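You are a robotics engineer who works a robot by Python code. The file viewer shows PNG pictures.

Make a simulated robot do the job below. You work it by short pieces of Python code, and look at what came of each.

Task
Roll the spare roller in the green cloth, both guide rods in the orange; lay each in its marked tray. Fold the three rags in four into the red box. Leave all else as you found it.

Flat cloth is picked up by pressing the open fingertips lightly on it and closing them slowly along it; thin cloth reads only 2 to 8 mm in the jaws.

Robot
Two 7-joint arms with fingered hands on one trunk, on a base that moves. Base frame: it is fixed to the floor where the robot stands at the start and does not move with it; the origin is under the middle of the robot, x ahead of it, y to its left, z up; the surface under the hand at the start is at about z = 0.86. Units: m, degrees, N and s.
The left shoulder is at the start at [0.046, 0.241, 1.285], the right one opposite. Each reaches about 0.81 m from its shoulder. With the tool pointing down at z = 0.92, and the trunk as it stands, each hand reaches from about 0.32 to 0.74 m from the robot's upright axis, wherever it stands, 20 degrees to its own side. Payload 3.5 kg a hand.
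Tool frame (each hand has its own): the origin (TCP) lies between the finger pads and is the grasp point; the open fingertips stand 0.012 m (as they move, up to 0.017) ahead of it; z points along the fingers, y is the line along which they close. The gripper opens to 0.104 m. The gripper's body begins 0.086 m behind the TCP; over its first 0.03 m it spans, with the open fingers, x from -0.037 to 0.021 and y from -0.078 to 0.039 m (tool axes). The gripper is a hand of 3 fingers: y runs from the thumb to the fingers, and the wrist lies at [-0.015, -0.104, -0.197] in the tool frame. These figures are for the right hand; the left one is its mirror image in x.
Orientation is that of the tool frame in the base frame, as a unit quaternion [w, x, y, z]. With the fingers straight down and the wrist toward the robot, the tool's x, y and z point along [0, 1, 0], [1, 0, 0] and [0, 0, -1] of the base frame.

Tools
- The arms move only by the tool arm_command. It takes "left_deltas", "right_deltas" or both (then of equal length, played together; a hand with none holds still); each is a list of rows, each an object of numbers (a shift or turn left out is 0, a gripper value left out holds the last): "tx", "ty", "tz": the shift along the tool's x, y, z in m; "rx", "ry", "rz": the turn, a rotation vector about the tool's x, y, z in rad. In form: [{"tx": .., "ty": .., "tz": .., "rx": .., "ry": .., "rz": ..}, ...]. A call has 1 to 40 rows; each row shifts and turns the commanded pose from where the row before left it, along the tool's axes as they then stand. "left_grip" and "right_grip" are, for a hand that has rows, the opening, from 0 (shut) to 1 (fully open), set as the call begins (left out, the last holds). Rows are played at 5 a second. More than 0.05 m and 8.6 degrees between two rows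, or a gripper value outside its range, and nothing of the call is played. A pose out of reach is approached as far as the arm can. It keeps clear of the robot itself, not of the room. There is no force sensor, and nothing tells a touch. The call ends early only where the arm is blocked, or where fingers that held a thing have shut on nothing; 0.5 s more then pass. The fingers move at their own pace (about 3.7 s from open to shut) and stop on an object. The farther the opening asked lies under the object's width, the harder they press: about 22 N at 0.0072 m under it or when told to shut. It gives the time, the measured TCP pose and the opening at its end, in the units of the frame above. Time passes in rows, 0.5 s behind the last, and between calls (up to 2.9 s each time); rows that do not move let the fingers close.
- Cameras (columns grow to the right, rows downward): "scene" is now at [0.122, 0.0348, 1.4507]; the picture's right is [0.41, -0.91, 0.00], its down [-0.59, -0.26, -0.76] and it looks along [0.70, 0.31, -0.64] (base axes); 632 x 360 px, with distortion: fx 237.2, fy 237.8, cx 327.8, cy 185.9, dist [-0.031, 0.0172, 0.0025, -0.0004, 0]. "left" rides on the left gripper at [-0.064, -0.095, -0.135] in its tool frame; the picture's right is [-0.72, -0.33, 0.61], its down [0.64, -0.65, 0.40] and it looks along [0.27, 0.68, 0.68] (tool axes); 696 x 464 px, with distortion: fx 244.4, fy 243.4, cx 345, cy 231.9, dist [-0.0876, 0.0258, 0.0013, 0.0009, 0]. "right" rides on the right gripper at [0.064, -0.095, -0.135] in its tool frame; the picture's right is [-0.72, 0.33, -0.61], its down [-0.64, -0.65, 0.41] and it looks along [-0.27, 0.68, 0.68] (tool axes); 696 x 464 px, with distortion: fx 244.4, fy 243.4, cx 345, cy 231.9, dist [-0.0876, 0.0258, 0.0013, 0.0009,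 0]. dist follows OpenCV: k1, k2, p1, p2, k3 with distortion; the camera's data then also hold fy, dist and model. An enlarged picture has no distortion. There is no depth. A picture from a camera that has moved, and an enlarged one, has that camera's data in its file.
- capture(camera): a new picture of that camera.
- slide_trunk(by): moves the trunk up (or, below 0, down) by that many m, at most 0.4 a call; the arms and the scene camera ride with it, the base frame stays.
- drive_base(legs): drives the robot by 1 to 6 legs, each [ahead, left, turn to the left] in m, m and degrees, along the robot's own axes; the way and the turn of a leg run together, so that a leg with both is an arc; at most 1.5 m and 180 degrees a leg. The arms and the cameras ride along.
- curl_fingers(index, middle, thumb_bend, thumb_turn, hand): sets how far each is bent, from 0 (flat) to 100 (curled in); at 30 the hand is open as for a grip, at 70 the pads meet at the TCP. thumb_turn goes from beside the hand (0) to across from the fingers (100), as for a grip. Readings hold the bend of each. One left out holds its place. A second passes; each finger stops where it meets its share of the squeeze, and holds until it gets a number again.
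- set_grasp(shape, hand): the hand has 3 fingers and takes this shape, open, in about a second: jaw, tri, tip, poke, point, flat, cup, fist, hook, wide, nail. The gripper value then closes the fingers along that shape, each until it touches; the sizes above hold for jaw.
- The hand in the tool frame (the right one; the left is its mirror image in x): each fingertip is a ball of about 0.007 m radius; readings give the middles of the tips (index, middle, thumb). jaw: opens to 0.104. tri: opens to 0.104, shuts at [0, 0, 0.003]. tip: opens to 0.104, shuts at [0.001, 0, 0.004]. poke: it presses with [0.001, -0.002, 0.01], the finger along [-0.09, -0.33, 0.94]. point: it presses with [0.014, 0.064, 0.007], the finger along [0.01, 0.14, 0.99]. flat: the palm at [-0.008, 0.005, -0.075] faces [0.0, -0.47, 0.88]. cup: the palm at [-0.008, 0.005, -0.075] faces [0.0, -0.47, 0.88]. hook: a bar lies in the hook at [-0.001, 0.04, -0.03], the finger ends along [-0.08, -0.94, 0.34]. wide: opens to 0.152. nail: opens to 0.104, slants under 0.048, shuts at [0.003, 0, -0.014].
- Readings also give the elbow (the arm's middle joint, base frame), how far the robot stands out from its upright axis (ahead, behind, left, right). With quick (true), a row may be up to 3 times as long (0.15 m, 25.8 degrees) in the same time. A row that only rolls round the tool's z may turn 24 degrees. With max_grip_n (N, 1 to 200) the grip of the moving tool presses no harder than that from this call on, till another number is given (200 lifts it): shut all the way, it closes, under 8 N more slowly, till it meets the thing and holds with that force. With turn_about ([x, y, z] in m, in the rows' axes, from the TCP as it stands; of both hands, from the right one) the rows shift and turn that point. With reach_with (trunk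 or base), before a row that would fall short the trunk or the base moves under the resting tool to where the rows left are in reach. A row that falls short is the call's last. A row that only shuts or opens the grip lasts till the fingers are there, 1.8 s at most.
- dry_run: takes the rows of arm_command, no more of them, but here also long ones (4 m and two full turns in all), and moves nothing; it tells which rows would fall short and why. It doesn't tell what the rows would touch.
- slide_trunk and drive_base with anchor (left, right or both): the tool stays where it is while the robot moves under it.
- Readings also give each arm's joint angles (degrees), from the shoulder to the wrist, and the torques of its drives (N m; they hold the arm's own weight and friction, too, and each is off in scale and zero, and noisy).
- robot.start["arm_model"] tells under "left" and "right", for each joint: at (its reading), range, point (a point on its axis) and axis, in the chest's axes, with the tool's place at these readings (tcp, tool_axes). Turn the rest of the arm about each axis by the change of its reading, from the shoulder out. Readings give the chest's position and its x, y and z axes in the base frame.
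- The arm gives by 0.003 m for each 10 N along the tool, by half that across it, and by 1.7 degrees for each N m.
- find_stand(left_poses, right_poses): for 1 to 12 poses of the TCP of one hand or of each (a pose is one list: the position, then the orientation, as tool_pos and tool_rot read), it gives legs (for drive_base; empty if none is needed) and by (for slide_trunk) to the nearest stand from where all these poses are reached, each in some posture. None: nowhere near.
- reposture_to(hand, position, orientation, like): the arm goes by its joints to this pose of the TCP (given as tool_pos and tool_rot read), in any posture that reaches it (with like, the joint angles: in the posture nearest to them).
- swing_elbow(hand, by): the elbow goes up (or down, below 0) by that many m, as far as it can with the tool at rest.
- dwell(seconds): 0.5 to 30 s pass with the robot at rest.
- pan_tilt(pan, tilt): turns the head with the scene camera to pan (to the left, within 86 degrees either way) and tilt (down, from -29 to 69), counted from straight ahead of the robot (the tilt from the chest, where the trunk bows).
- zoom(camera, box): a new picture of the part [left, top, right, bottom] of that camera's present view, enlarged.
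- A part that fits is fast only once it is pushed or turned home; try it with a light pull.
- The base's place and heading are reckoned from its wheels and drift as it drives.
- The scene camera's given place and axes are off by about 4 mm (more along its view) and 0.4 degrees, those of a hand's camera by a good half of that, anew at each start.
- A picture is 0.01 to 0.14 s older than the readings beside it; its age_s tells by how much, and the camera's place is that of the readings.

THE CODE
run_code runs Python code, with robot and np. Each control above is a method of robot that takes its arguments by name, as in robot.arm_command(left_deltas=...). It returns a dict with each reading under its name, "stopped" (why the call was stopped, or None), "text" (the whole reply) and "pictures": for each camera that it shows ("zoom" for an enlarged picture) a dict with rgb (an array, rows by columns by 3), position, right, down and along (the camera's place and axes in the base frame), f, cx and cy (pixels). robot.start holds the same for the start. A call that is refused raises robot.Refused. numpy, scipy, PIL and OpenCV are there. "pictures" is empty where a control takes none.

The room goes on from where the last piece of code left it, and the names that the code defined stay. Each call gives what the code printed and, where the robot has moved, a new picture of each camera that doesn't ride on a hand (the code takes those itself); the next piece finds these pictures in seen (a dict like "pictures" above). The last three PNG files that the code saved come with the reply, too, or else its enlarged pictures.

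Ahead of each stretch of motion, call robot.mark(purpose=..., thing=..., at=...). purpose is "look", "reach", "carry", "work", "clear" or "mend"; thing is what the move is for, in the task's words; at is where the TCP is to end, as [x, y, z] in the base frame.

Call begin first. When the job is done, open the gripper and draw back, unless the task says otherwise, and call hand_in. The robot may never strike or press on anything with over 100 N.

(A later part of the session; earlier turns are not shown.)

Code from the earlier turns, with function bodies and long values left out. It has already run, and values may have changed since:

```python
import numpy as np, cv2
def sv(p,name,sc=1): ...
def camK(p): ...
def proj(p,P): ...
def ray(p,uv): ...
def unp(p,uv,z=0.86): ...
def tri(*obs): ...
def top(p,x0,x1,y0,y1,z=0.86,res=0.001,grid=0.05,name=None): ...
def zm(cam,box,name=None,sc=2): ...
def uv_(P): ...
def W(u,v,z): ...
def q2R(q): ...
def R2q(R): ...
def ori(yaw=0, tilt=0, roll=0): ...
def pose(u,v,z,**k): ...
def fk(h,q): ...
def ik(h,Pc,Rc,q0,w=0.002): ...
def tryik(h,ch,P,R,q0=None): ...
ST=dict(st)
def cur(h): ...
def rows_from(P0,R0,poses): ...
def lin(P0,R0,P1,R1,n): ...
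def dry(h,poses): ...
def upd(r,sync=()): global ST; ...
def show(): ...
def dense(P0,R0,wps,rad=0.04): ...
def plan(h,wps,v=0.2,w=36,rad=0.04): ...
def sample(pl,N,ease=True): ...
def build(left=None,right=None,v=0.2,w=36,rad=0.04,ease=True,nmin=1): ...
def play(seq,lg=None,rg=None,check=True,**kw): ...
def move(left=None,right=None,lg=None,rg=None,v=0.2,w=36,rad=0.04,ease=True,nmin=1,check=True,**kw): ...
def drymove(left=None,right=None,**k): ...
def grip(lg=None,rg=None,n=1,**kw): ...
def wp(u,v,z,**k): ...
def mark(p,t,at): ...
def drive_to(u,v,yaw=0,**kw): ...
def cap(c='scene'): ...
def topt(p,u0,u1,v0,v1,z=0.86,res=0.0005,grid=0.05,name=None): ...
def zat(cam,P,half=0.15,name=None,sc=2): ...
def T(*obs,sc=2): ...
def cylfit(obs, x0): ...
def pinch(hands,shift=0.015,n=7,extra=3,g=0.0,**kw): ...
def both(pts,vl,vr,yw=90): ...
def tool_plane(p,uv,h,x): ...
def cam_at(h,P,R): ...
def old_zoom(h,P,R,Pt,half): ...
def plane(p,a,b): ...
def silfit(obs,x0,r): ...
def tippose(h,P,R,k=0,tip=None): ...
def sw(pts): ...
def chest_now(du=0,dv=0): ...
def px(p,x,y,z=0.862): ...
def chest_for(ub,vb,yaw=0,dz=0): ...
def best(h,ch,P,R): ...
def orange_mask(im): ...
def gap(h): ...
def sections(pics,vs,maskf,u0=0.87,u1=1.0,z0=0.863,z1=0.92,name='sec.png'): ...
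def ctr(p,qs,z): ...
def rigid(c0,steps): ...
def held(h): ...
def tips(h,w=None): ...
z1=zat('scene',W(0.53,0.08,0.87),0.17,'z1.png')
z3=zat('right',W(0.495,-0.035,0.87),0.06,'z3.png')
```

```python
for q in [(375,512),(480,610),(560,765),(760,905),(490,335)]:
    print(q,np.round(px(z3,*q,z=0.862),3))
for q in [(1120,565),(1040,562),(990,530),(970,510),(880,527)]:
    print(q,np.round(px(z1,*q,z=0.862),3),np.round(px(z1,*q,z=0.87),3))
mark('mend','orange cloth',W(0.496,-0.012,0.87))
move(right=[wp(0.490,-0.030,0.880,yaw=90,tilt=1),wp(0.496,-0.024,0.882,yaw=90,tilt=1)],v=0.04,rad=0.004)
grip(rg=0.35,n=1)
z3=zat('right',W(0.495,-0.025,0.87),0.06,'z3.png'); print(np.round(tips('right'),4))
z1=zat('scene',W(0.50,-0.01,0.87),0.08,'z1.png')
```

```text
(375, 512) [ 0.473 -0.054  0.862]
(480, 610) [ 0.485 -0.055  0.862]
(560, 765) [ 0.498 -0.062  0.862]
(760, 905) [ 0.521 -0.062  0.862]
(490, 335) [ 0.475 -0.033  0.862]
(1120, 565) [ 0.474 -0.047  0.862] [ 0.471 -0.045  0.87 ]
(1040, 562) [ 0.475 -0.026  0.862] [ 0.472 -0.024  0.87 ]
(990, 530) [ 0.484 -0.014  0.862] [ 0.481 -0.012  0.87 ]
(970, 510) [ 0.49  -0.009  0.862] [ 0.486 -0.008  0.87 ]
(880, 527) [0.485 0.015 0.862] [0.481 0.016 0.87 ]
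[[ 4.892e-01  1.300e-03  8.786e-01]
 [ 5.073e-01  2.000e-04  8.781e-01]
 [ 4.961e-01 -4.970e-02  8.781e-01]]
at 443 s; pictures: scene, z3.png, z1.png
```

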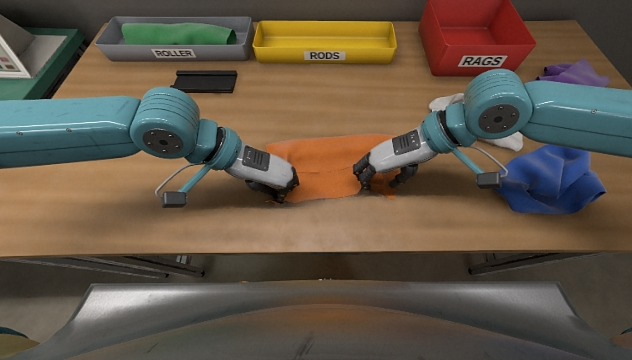

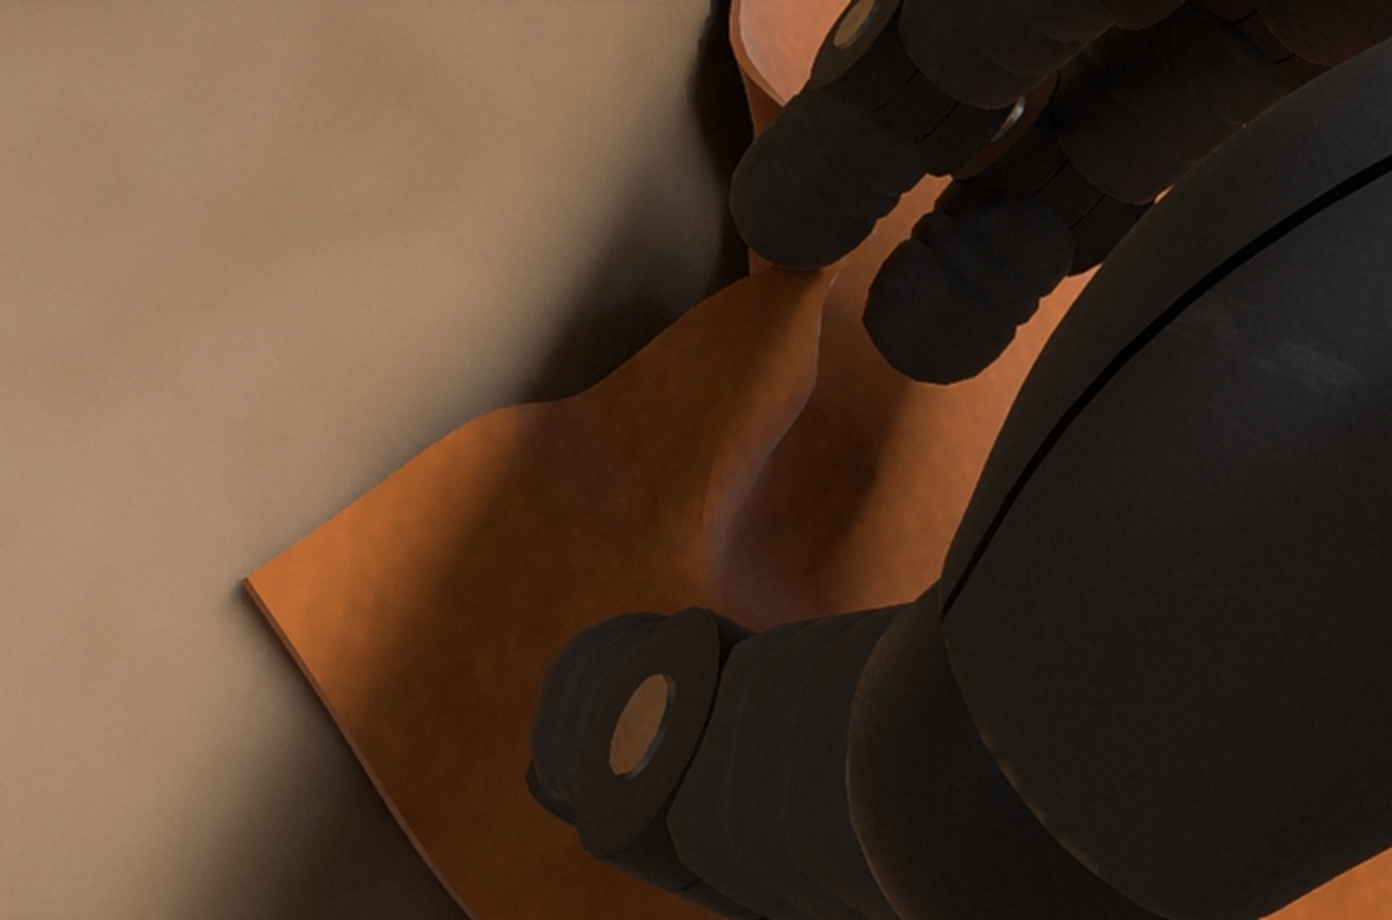

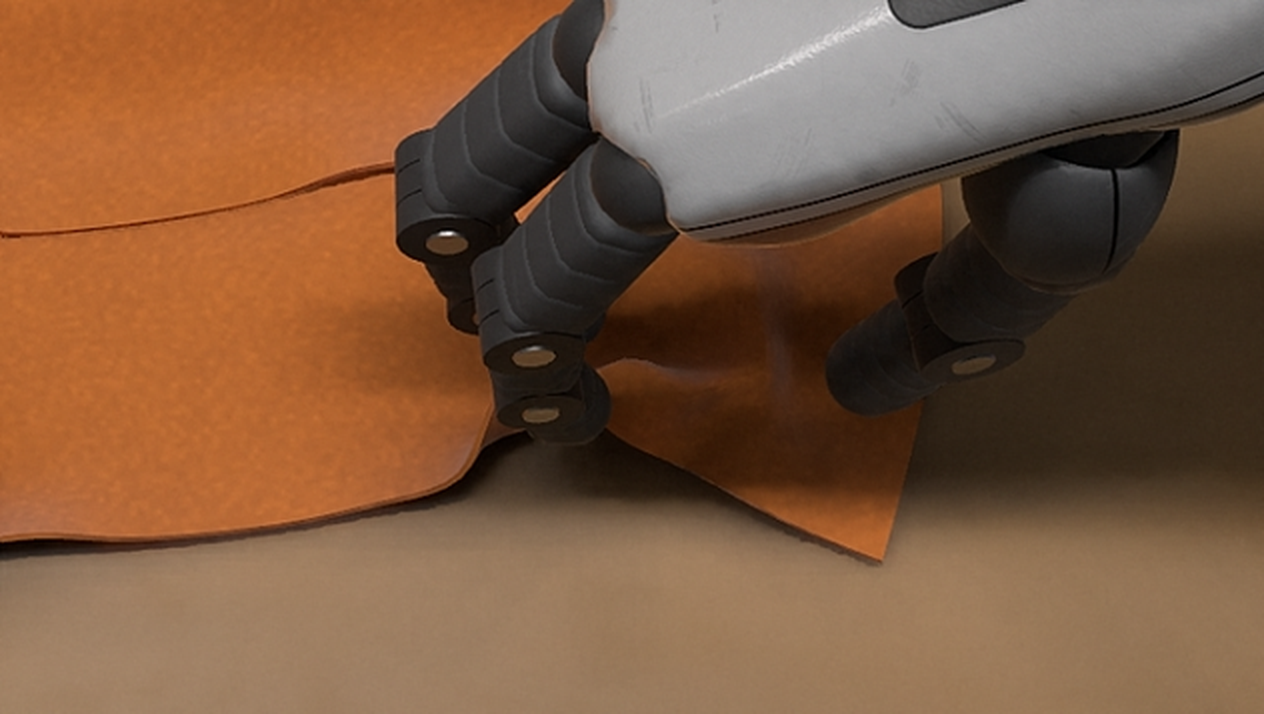

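```python
for q in [(882,562),(750,510),(610,430),(530,432),(440,490),(925,400)]:
    print(q,np.round(px(z1,*q,z=0.862),3))
for q in [(245,580),(480,412),(750,275),(470,915)]:
    print(q,np.round(px(z3,*q,z=0.862),3))
w=wp(0.497,-0.027,0.8696,yaw=70,tilt=1); print(np.round(tips('right',w),4))
move(right=[wp(0.497,-0.027,0.881,yaw=72,tilt=1),w],v=0.05,rad=0.004)
print(gap('right'))
pinch(['right'],0.008,n=7,extra=2)
show(); print(held('left'),held('right'))
z3=zat('right',W(0.50,-0.025,0.87),0.06,'z3.png')
z1=zat('scene',W(0.53,0.08,0.87),0.17,'z1.png')
```

```text
(882, 562) [ 0.468 -0.049  0.862]
(750, 510) [ 0.477 -0.028  0.862]
(610, 430) [ 0.492 -0.006  0.862]
(530, 432) [0.492 0.008 0.862]
(440, 490) [0.481 0.024 0.862]
(925, 400) [ 0.498 -0.06   0.862]
(245, 580) [ 0.467 -0.055  0.862]
(480, 412) [ 0.477 -0.031  0.862]
(750, 275) [ 0.494 -0.     0.862]
(470, 915) [ 0.496 -0.066  0.862]
[[ 0.4994 -0.001   0.8662]
 [ 0.5161 -0.0082  0.8657]
 [ 0.4884 -0.0513  0.8661]]
-0.0030999999999999917
left uvz [0.4732 0.1727 0.8726] cmd-meas [-0.0002  0.0003 -0.0023] dang 0.4 open 0.0 jaw q [83, 53, -93, 132, 80, -47, -15] elb [0.41 0.55 1.1 ]
right uvz [ 0.5    -0.0183  0.8734] cmd-meas [-0.0003 -0.0012 -0.0038] dang 0.3 open 0.0 jaw q [77, 56, -87, 134, 63, -50, 12] elb [ 0.4  -0.39  1.09]
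base [0.1382 0.0785] -8.7 chest z 1.1662 t 446.7
(0.0124, 0.0066, 0.0111) (0.0152, 0.0133, 0.0156)
at 447 s; pictures: scene, z3.png, z1.png
```

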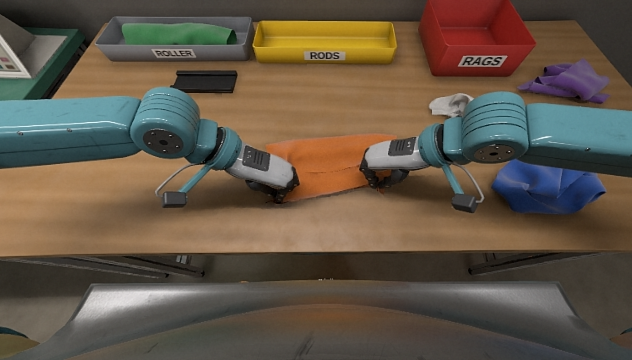

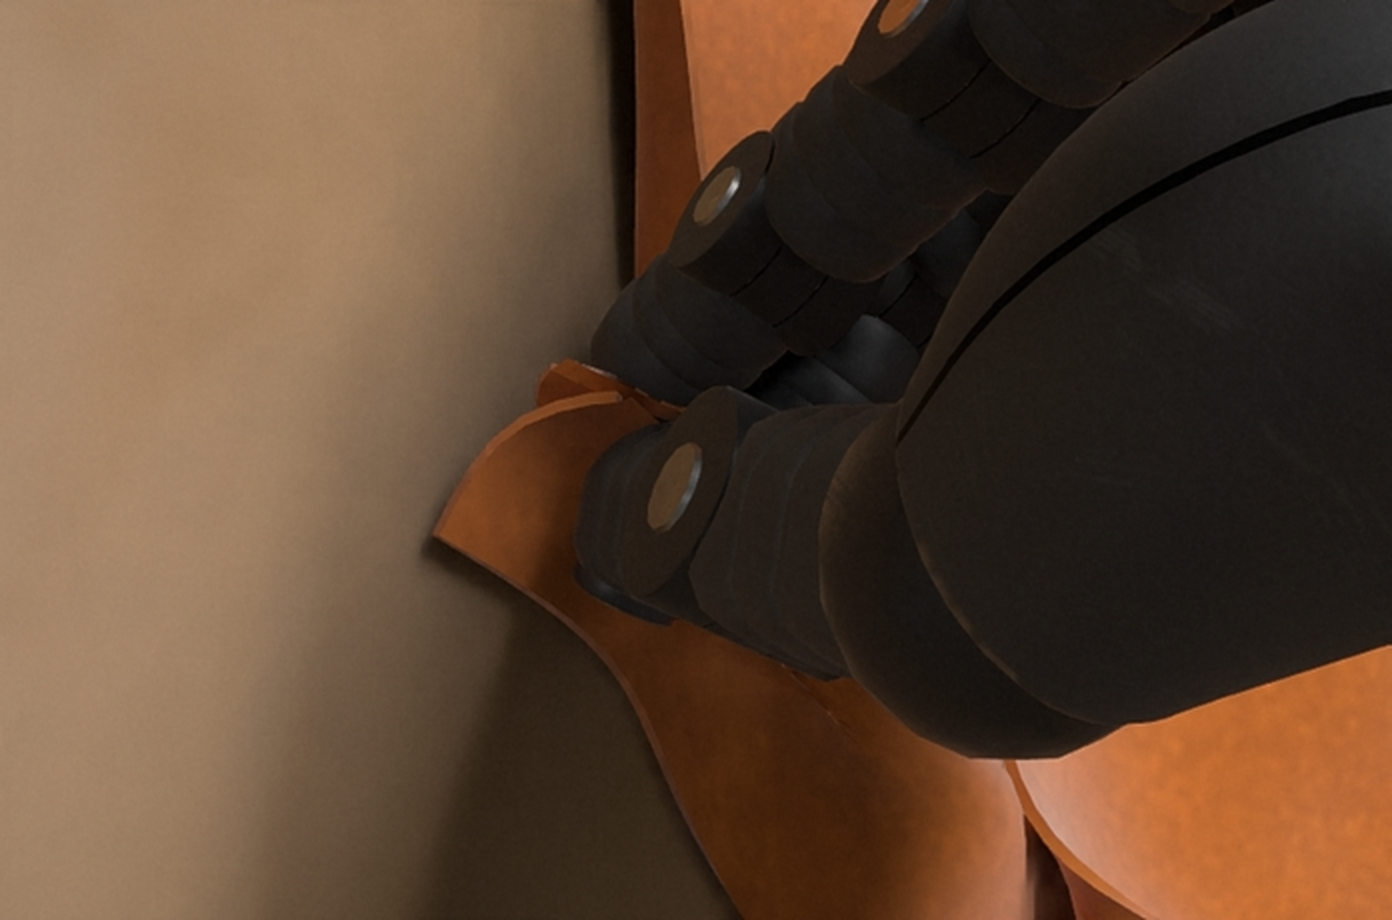

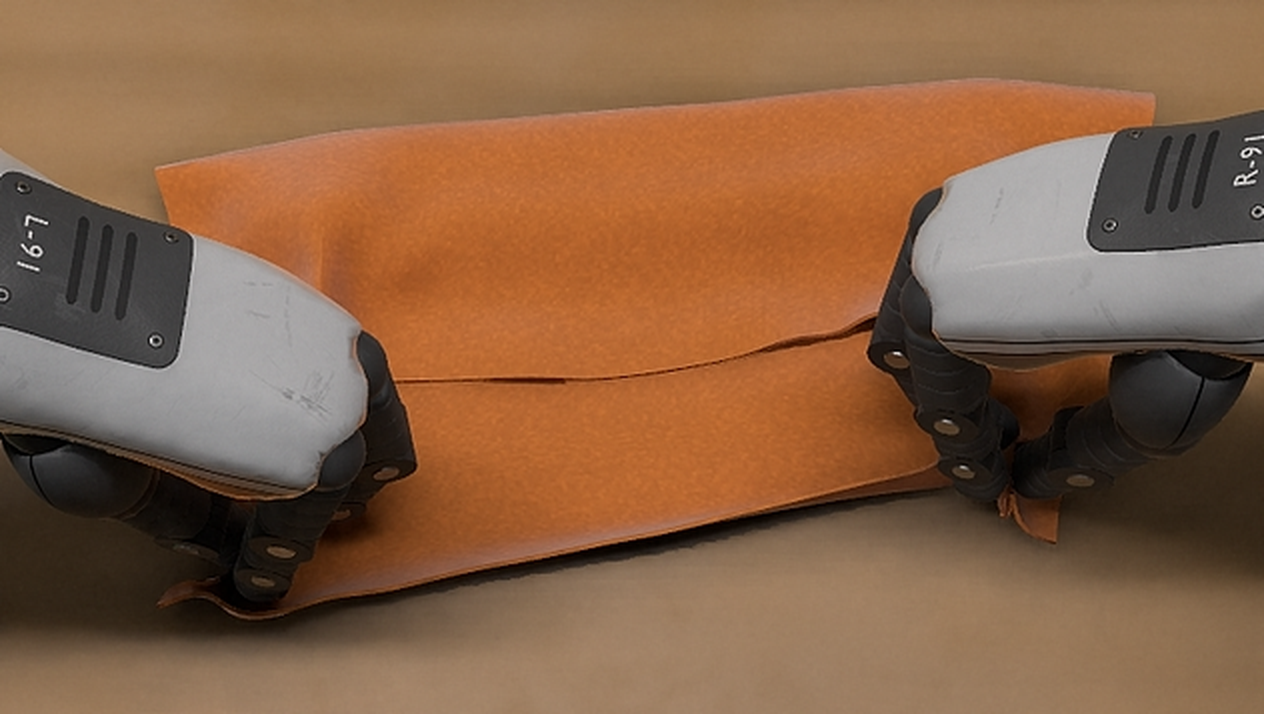

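```python
mark('work','orange cloth',W(0.642,0.171,0.884))
L=[wp(0.483,0.171,0.900,yaw=-90,roll=0),wp(0.528,0.171,0.941,yaw=-88,roll=-10),wp(0.585,0.171,0.947,yaw=-86,roll=-22),wp(0.625,0.171,0.916,yaw=-84,roll=-32),wp(0.642,0.171,0.886,yaw=-84,roll=-36)]
R=[wp(0.510,-0.016,0.898,yaw=74,roll=0),wp(0.551,-0.016,0.935,yaw=78,roll=10),wp(0.603,-0.016,0.940,yaw=82,roll=22),wp(0.640,-0.016,0.912,yaw=85,roll=32),wp(0.655,-0.016,0.886,yaw=85,roll=36)]
move(left=L,right=R,v=0.10,w=30,rad=0.02)
show(); print(held('left'),held('right'))
z1=zat('scene',W(0.61,0.08,0.88),0.17,'z1.png')
z2=zat('left',W(0.61,0.17,0.875),0.08,'z2.png')
z3=zat('right',W(0.62,-0.02,0.875),0.08,'z3.png')
```

```text
left uvz [0.6411 0.171  0.886 ] cmd-meas [0.0009 0.     0.    ] dang 0.2 open 0.0 jaw q [83, 18, -83, 46, 127, -88, -49] elb [0.5  0.39 1.09]
right uvz [ 0.6554 -0.0166  0.8859] cmd-meas [-0.0004  0.0006  0.0001] dang 0.3 open 0.0 jaw q [83, 14, -78, 36, 123, -93, -54] elb [ 0.51 -0.21  1.08]
base [0.1382 0.0785] -8.7 chest z 1.1667 t 450.1
(0.0114, -0.007, 0.0023) (0.0144, 0.0122, 0.0097)
at 453 s; pictures: scene, z1.png, z2.png, z3.png
```

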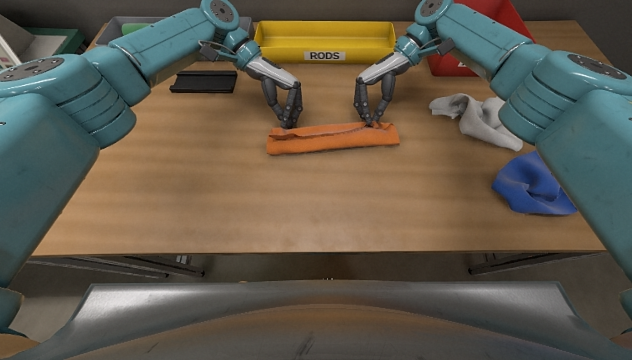

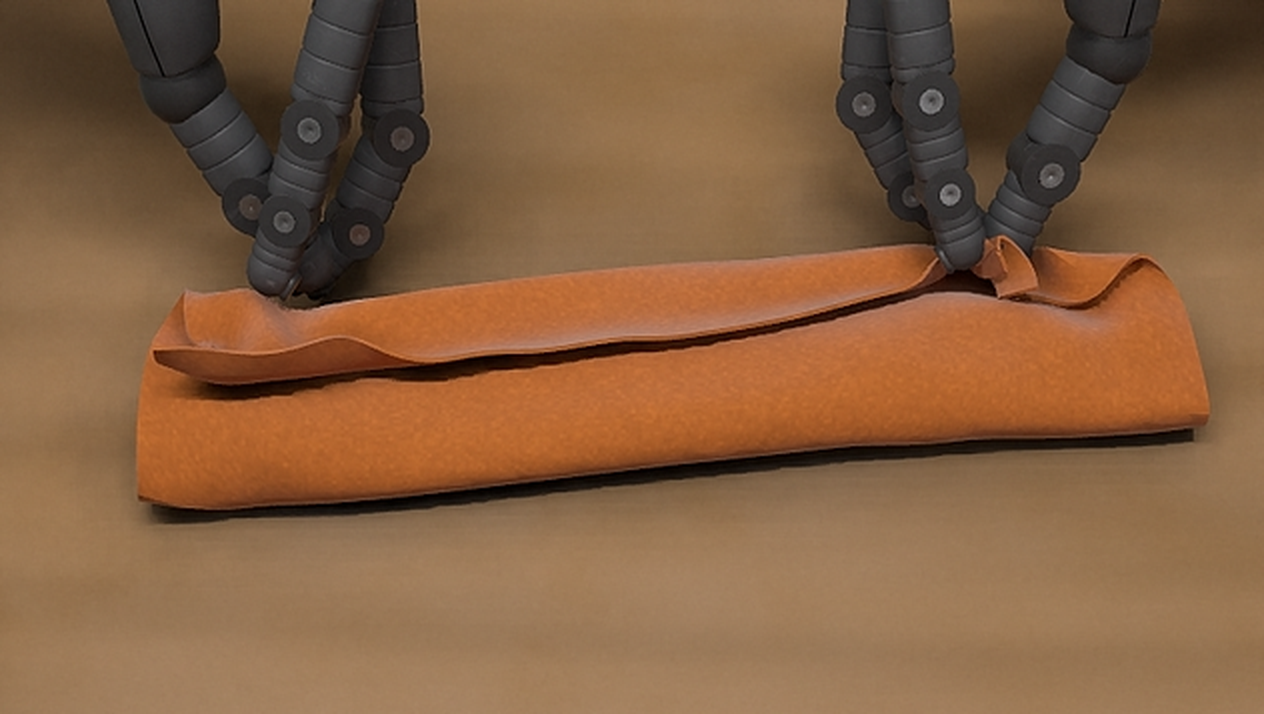

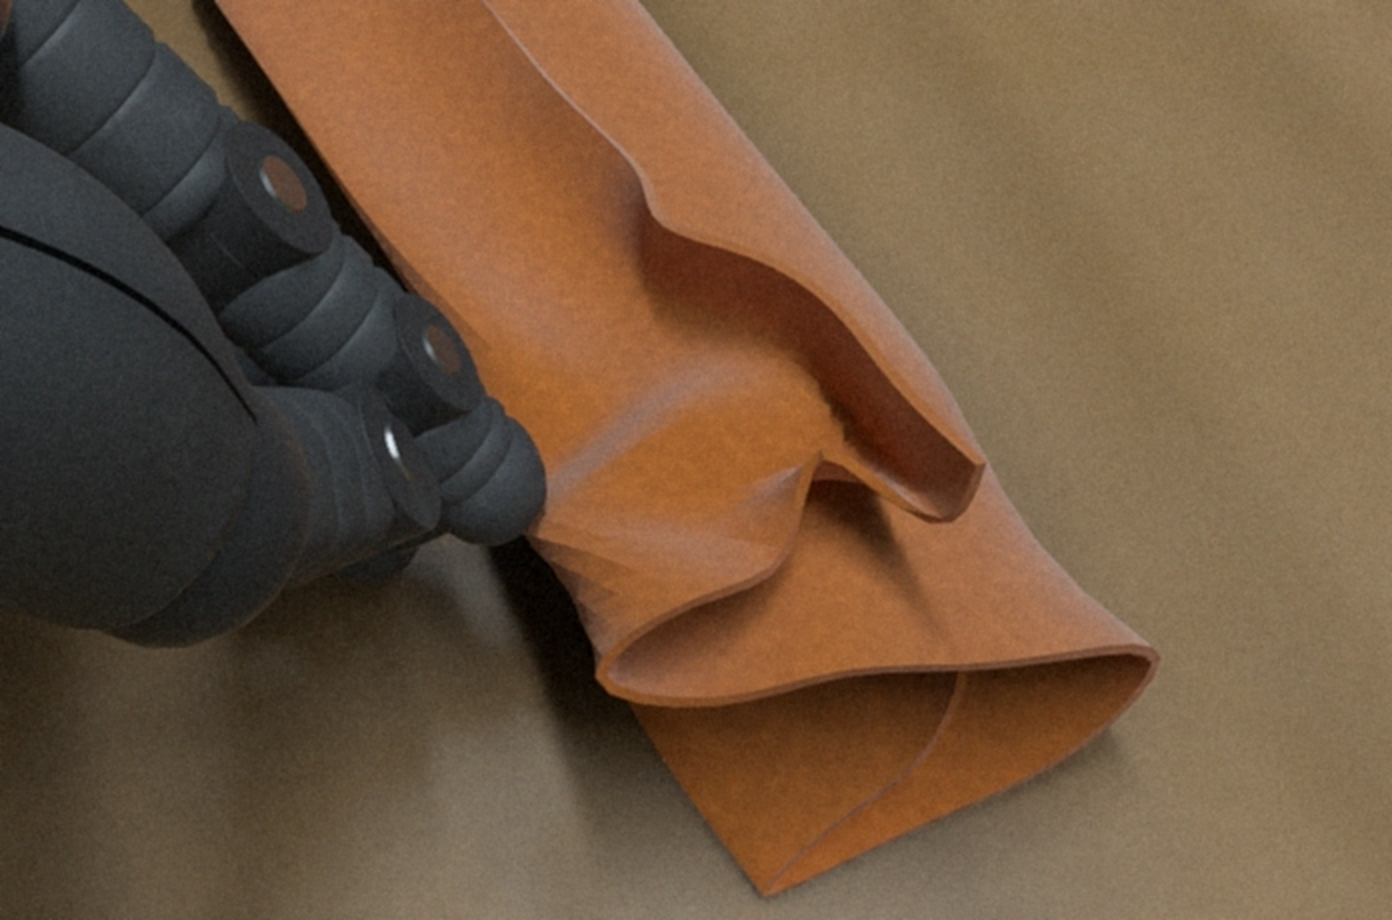

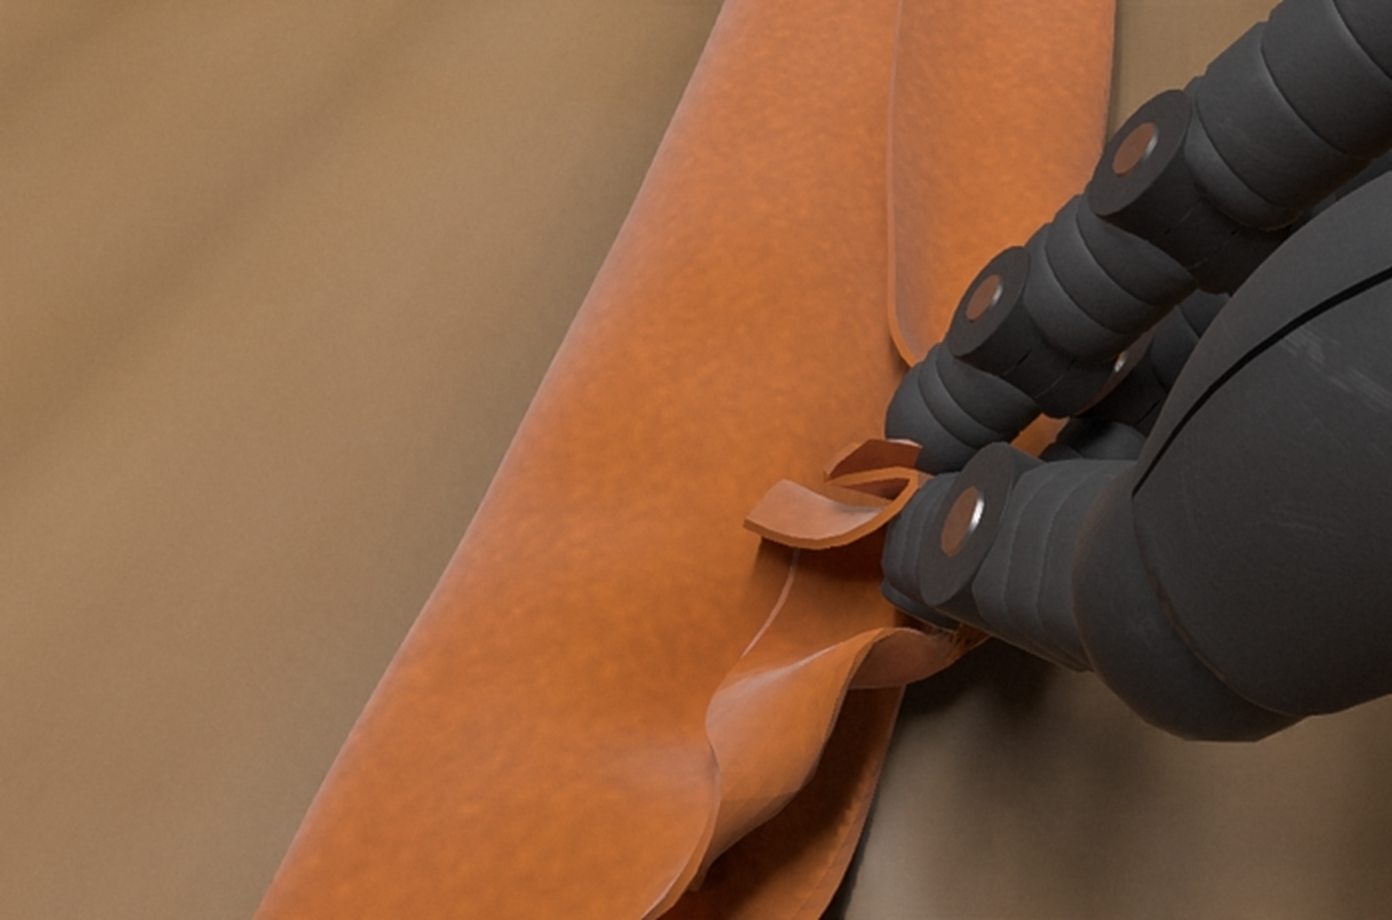

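```python
print('corner');T((z1,(155,350)),(z2,(985,465)))
T((z1,(425,362)),(z2,(655,215)))
T((z1,(187,292)),(z2,(822,452)))
T((z1,(138,497)),(z2,(1158,655)))
T((z1,(1000,298)),(z3,(745,525)))
T((z1,(1150,256)),(z3,(712,715)))
ps=cap('scene');pl=cap('left');pr=cap('right')
a2=zat('right',W(0.61,0.12,0.885),0.09,'a2.png')
a3=zat('left',W(0.62,0.04,0.885),0.09,'a3.png')
for q in [(210,383),(340,338),(425,362),(600,345),(800,315),(930,275)]:
    print(q,[np.round(px(z1,*q,z=z)[:2],3).tolist() for z in (0.885,0.895)])
for q in [(220,508),(600,470),(960,435)]:
    print('near',q,[np.round(px(z1,*q,z=z)[:2],3).tolist() for z in (0.868,0.874)])
for q in [(330,305),(600,270),(900,245)]:
    print('far',q,[np.round(px(z1,*q,z=z)[:2],3).tolist() for z in (0.885,0.895)])
```

```text
corner
[0.5936 0.2014 0.9081] [0.0014, 0.0014]
[0.6048 0.1384 0.8849] [0.0024, 0.0024]
[0.6091 0.1958 0.9105] [0.0003, 0.0003]
[0.5709 0.2102 0.8756] [0.0019, 0.0019]
[ 0.6303 -0.0252  0.8778] [0.0057, 0.0057]
[ 0.6366 -0.0588  0.8931] [0.0004, 0.0004]
(210, 383) [[0.6, 0.194], [0.592, 0.191]]
(340, 338) [[0.615, 0.16], [0.607, 0.158]]
(425, 362) [[0.607, 0.137], [0.599, 0.136]]
(600, 345) [[0.613, 0.09], [0.605, 0.09]]
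(800, 315) [[0.623, 0.036], [0.615, 0.037]]
(930, 275) [[0.637, -0.001], [0.628, 0.001]]
near (220, 508) [[0.572, 0.192], [0.568, 0.19]]
near (600, 470) [[0.584, 0.09], [0.58, 0.09]]
near (960, 435) [[0.596, -0.008], [0.591, -0.007]]
far (330, 305) [[0.626, 0.164], [0.618, 0.162]]
far (600, 270) [[0.638, 0.09], [0.63, 0.09]]
far (900, 245) [[0.647, 0.007], [0.638, 0.009]]
at 456 s; pictures: a2.png, a3.png
```

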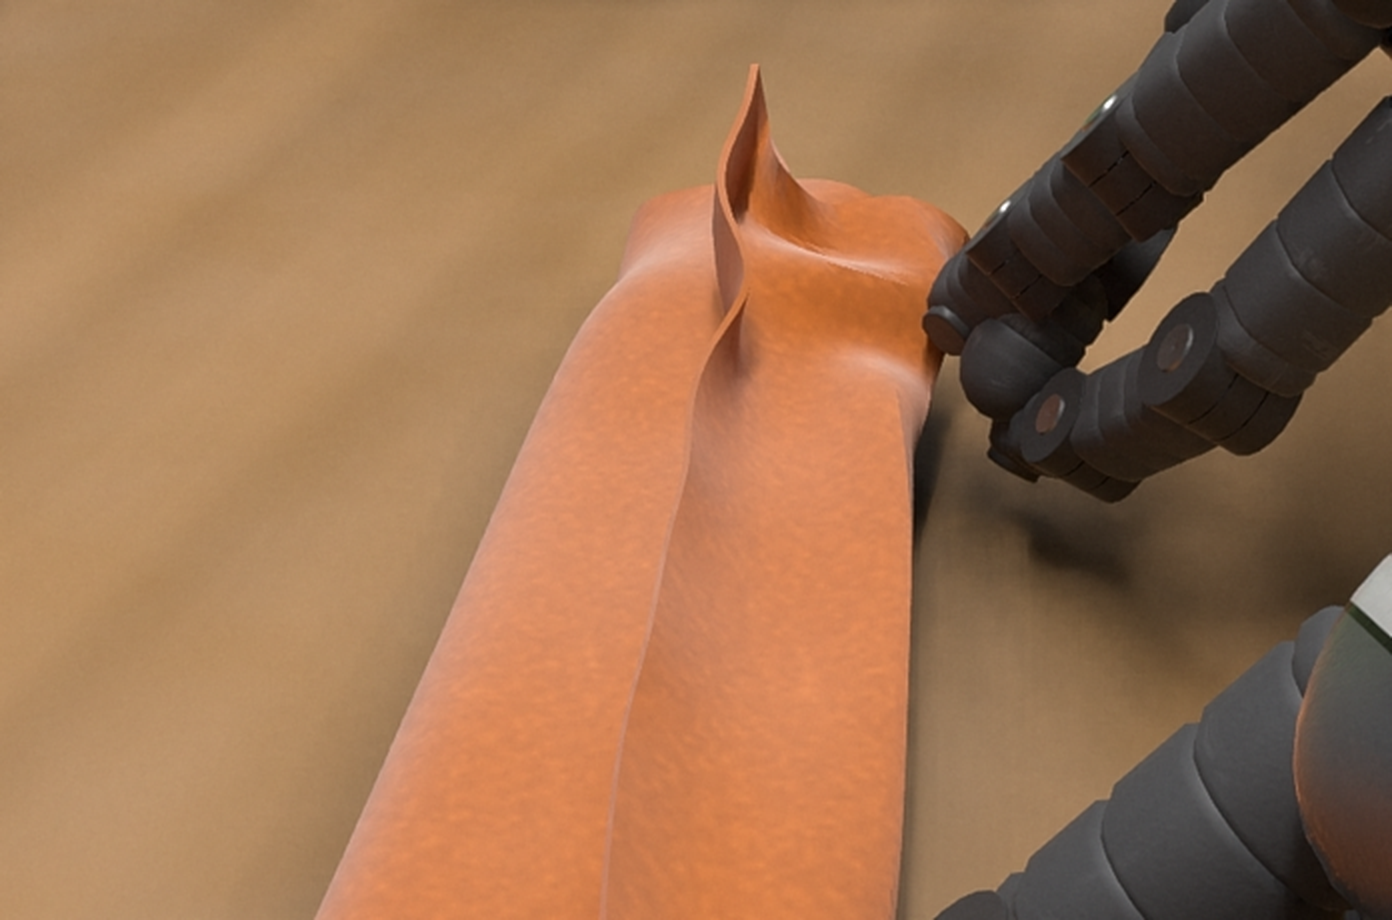

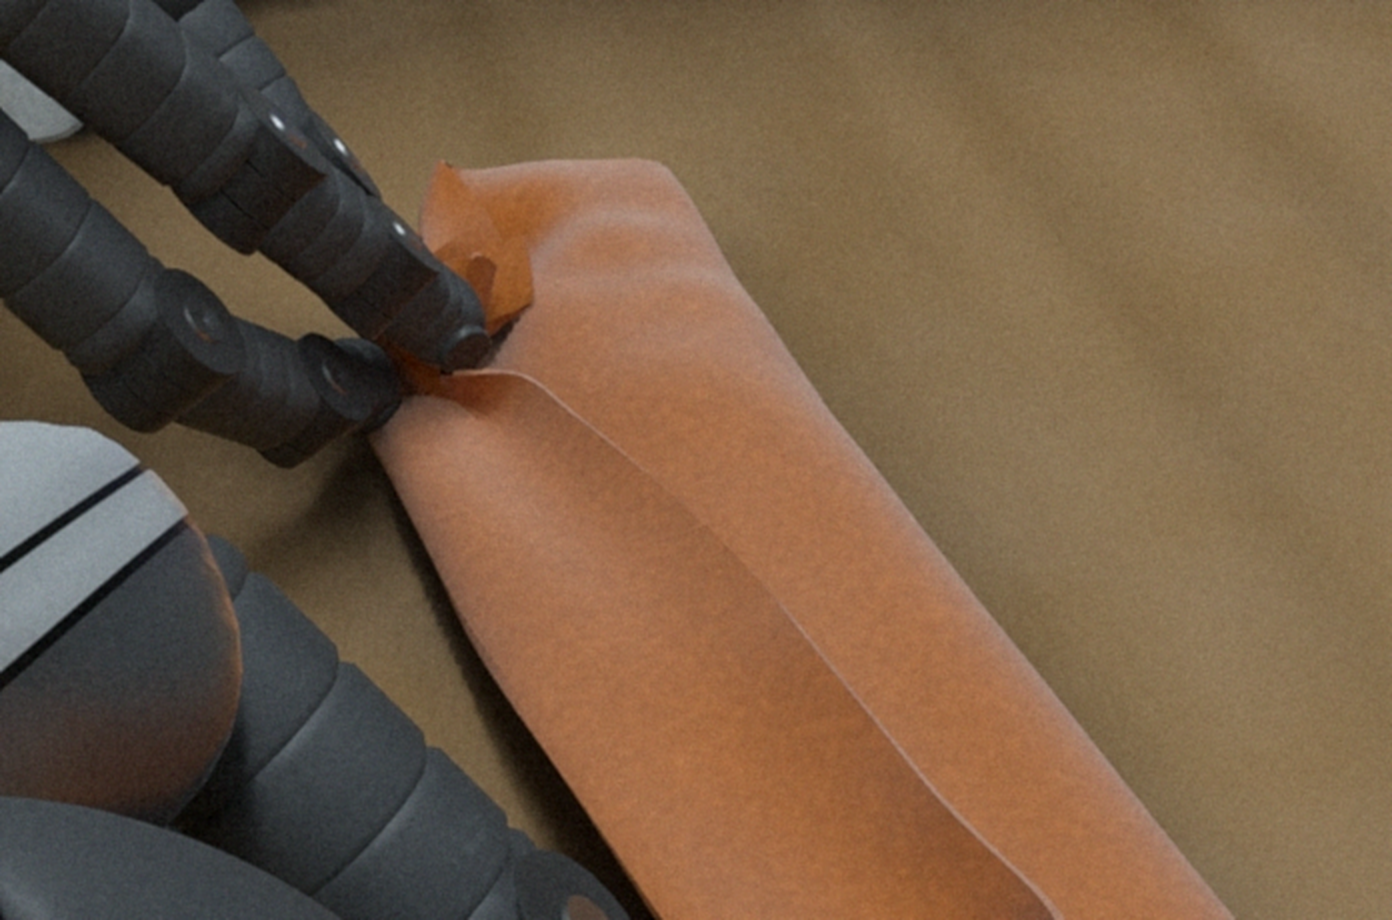

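```python
mark('mend','orange cloth',W(0.66,0.172,0.886))
move(left=[wp(0.648,0.171,0.905,yaw=-84,roll=-30),wp(0.625,0.172,0.935,yaw=-84,roll=-15),wp(0.585,0.174,0.933,yaw=-84,roll=0),wp(0.576,0.174,0.912,yaw=-84,roll=6),wp(0.577,0.174,0.8985,yaw=-84,roll=8)],lg=0.12,v=0.11,w=34,rad=0.012)
print(gap('left'),np.round(tips('left'),4))
z1=zat('scene',W(0.61,0.08,0.88),0.17,'z1.png')
move(left=[wp(0.60,0.175,0.8985,yaw=-84,roll=8),wp(0.635,0.176,0.897,yaw=-84,roll=6),wp(0.662,0.177,0.882,yaw=-84,roll=2)],v=0.06,rad=0.012)
show(); print(held('right'))
z2=zat('scene',W(0.61,0.08,0.88),0.17,'z2.png')
a2=zat('right',W(0.62,0.12,0.88),0.09,'a2.png')
```

```text
-0.0006000000000000449 [[0.572  0.16   0.8944]
 [0.5899 0.1619 0.8967]
 [0.575  0.1877 0.8967]]
left uvz [0.6617 0.1772 0.8823] cmd-meas [ 0.0003 -0.0002 -0.0003] dang 0.2 open 0.0122 jaw q [88, 38, -89, 90, 103, -52, -41] elb [0.47 0.48 1.11]
right uvz [ 0.6555 -0.0165  0.8861] cmd-meas [-0.0005  0.0005 -0.0001] dang 0.3 open 0.0 jaw q [83, 14, -78, 36, 123, -93, -53] elb [ 0.51 -0.21  1.08]
base [0.1382 0.0785] -8.7 chest z 1.1656 t 460.4
(0.0144, 0.0122, 0.0097)
at 460 s; pictures: scene, z1.png, z2.png, a2.png
```

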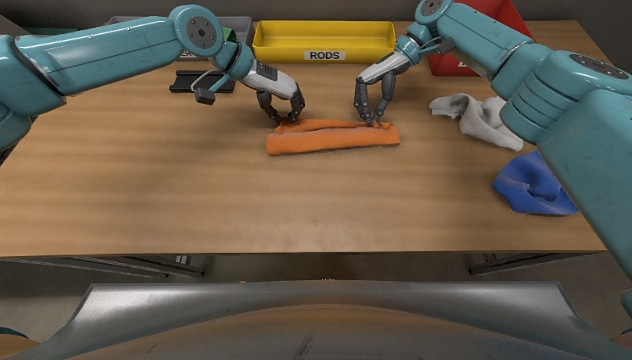

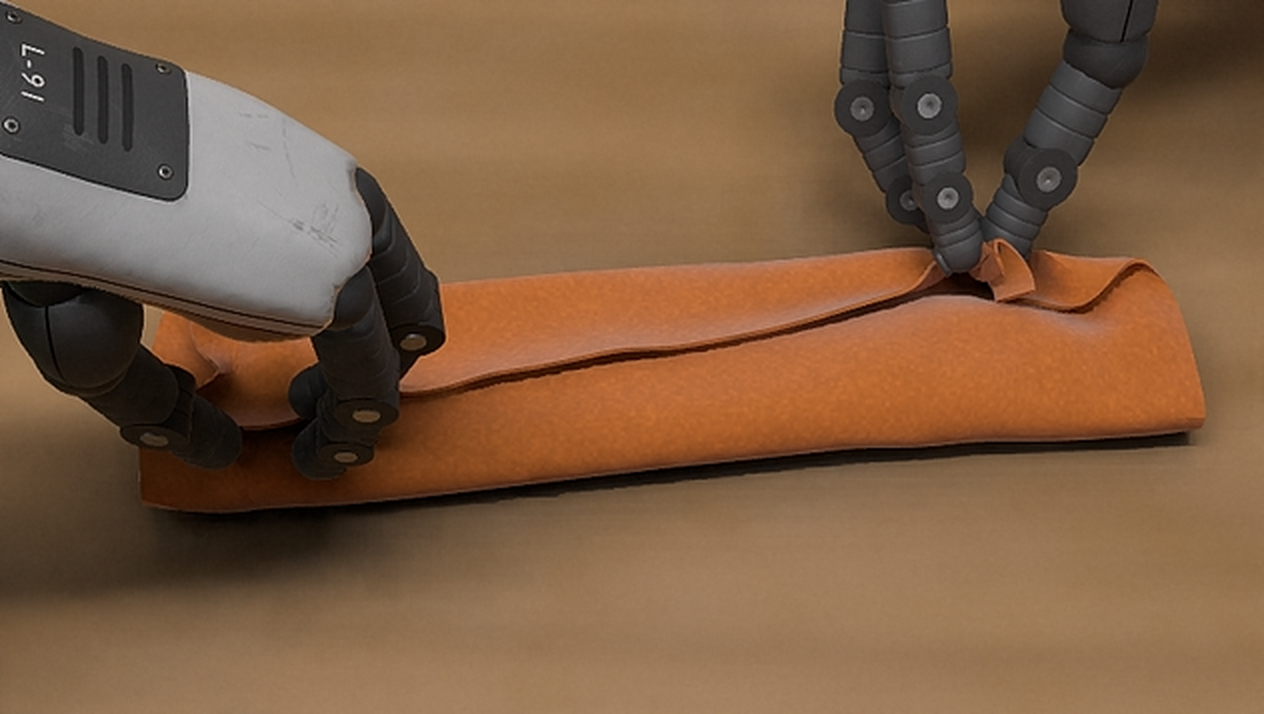

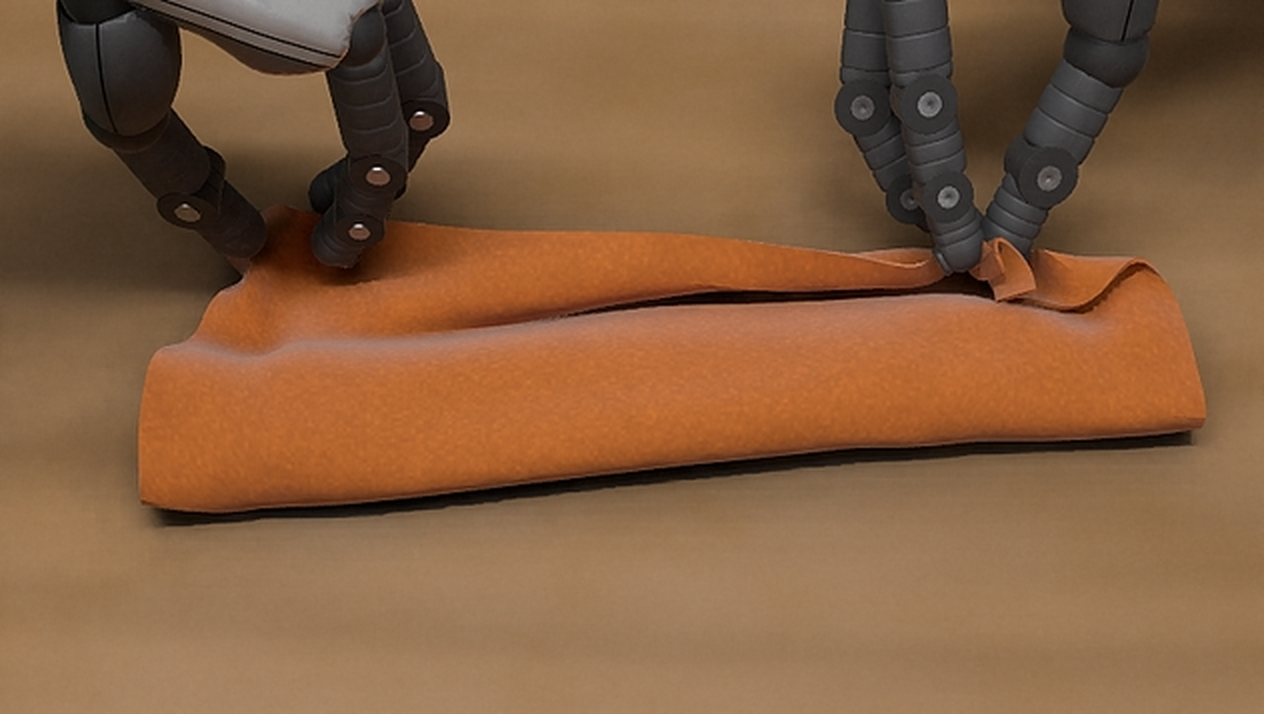

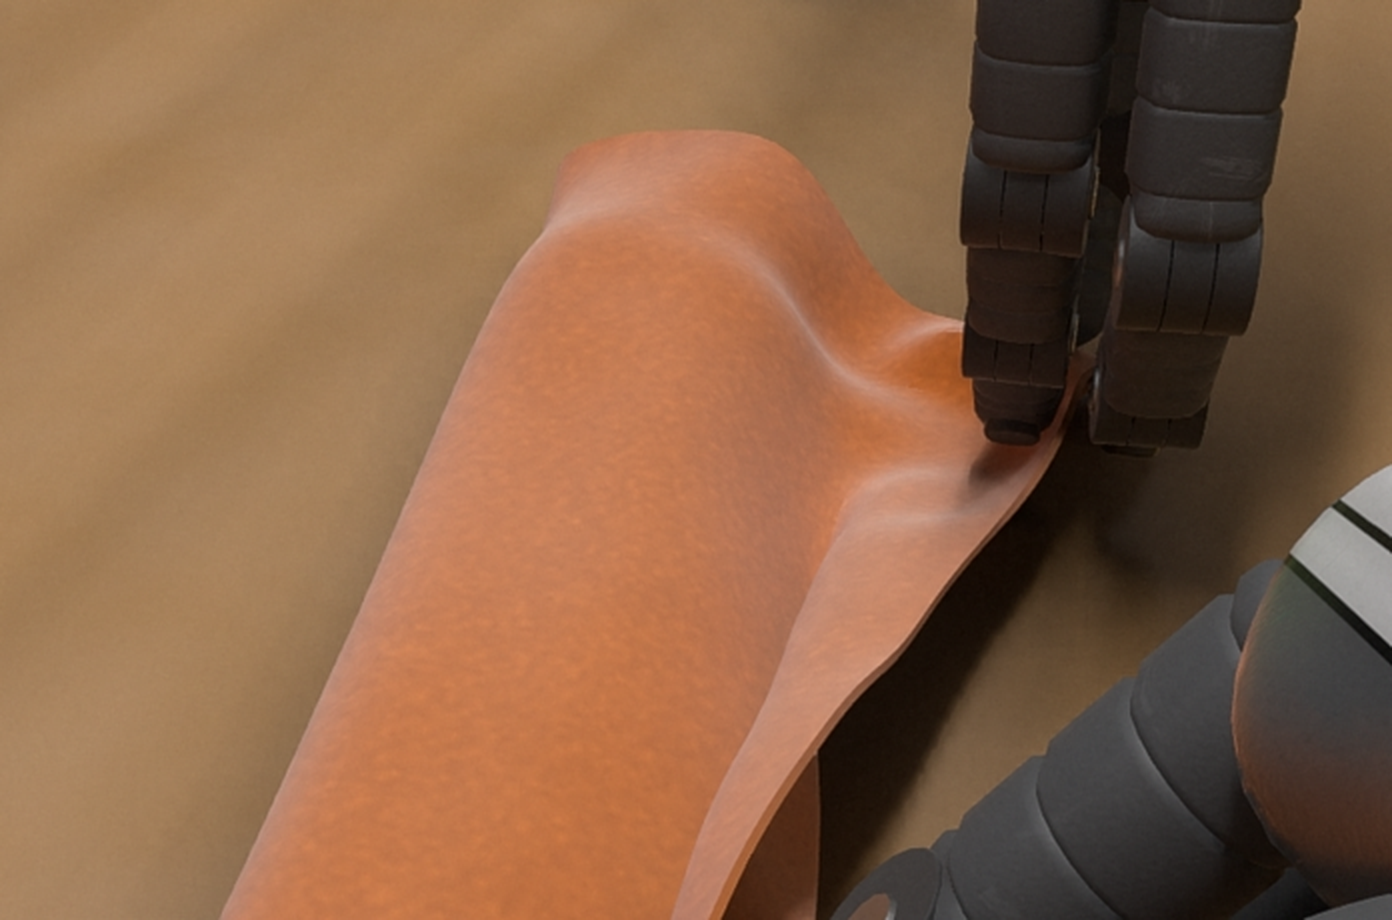

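```python
mark('clear','orange cloth',W(0.68,-0.02,0.92))
move(left=[wp(0.670,0.177,0.877,yaw=-84,roll=0)],right=[wp(0.662,-0.016,0.883,yaw=85,roll=34)],v=0.04)
grip(rg=0.17,n=1)
move(left=[wp(0.685,0.177,0.88,yaw=-84),wp(0.685,0.177,0.915,yaw=-65),wp(0.66,0.175,0.94,yaw=-35)],
     right=[wp(0.678,-0.017,0.892,yaw=85,roll=25),wp(0.685,-0.017,0.92,yaw=68,roll=10),wp(0.67,-0.017,0.94,yaw=40)],v=0.09,w=36,rad=0.012)
show()
z1=zat('scene',W(0.62,0.08,0.88),0.17,'z1.png')
z2=zat('left',W(0.62,0.15,0.875),0.09,'z2.png')
z3=zat('right',W(0.63,0.0,0.875),0.09,'z3.png')
```

```text
left uvz [0.6608 0.1756 0.9403] cmd-meas [-0.0008 -0.0006 -0.0003] dang 0.4 open 0.0125 jaw q [100, 41, -96, 112, 63, -56, 44] elb [0.46 0.5  1.16]
right uvz [ 0.6707 -0.0167  0.9404] cmd-meas [-0.0007 -0.0003 -0.0004] dang 0.4 open 0.0194 jaw q [98, 42, -93, 108, 68, -54, 34] elb [ 0.46 -0.34  1.16]
base [0.1382 0.0785] -8.7 chest z 1.1671 t 465.1
at 465 s; pictures: scene, z1.png, z2.png, z3.png
```

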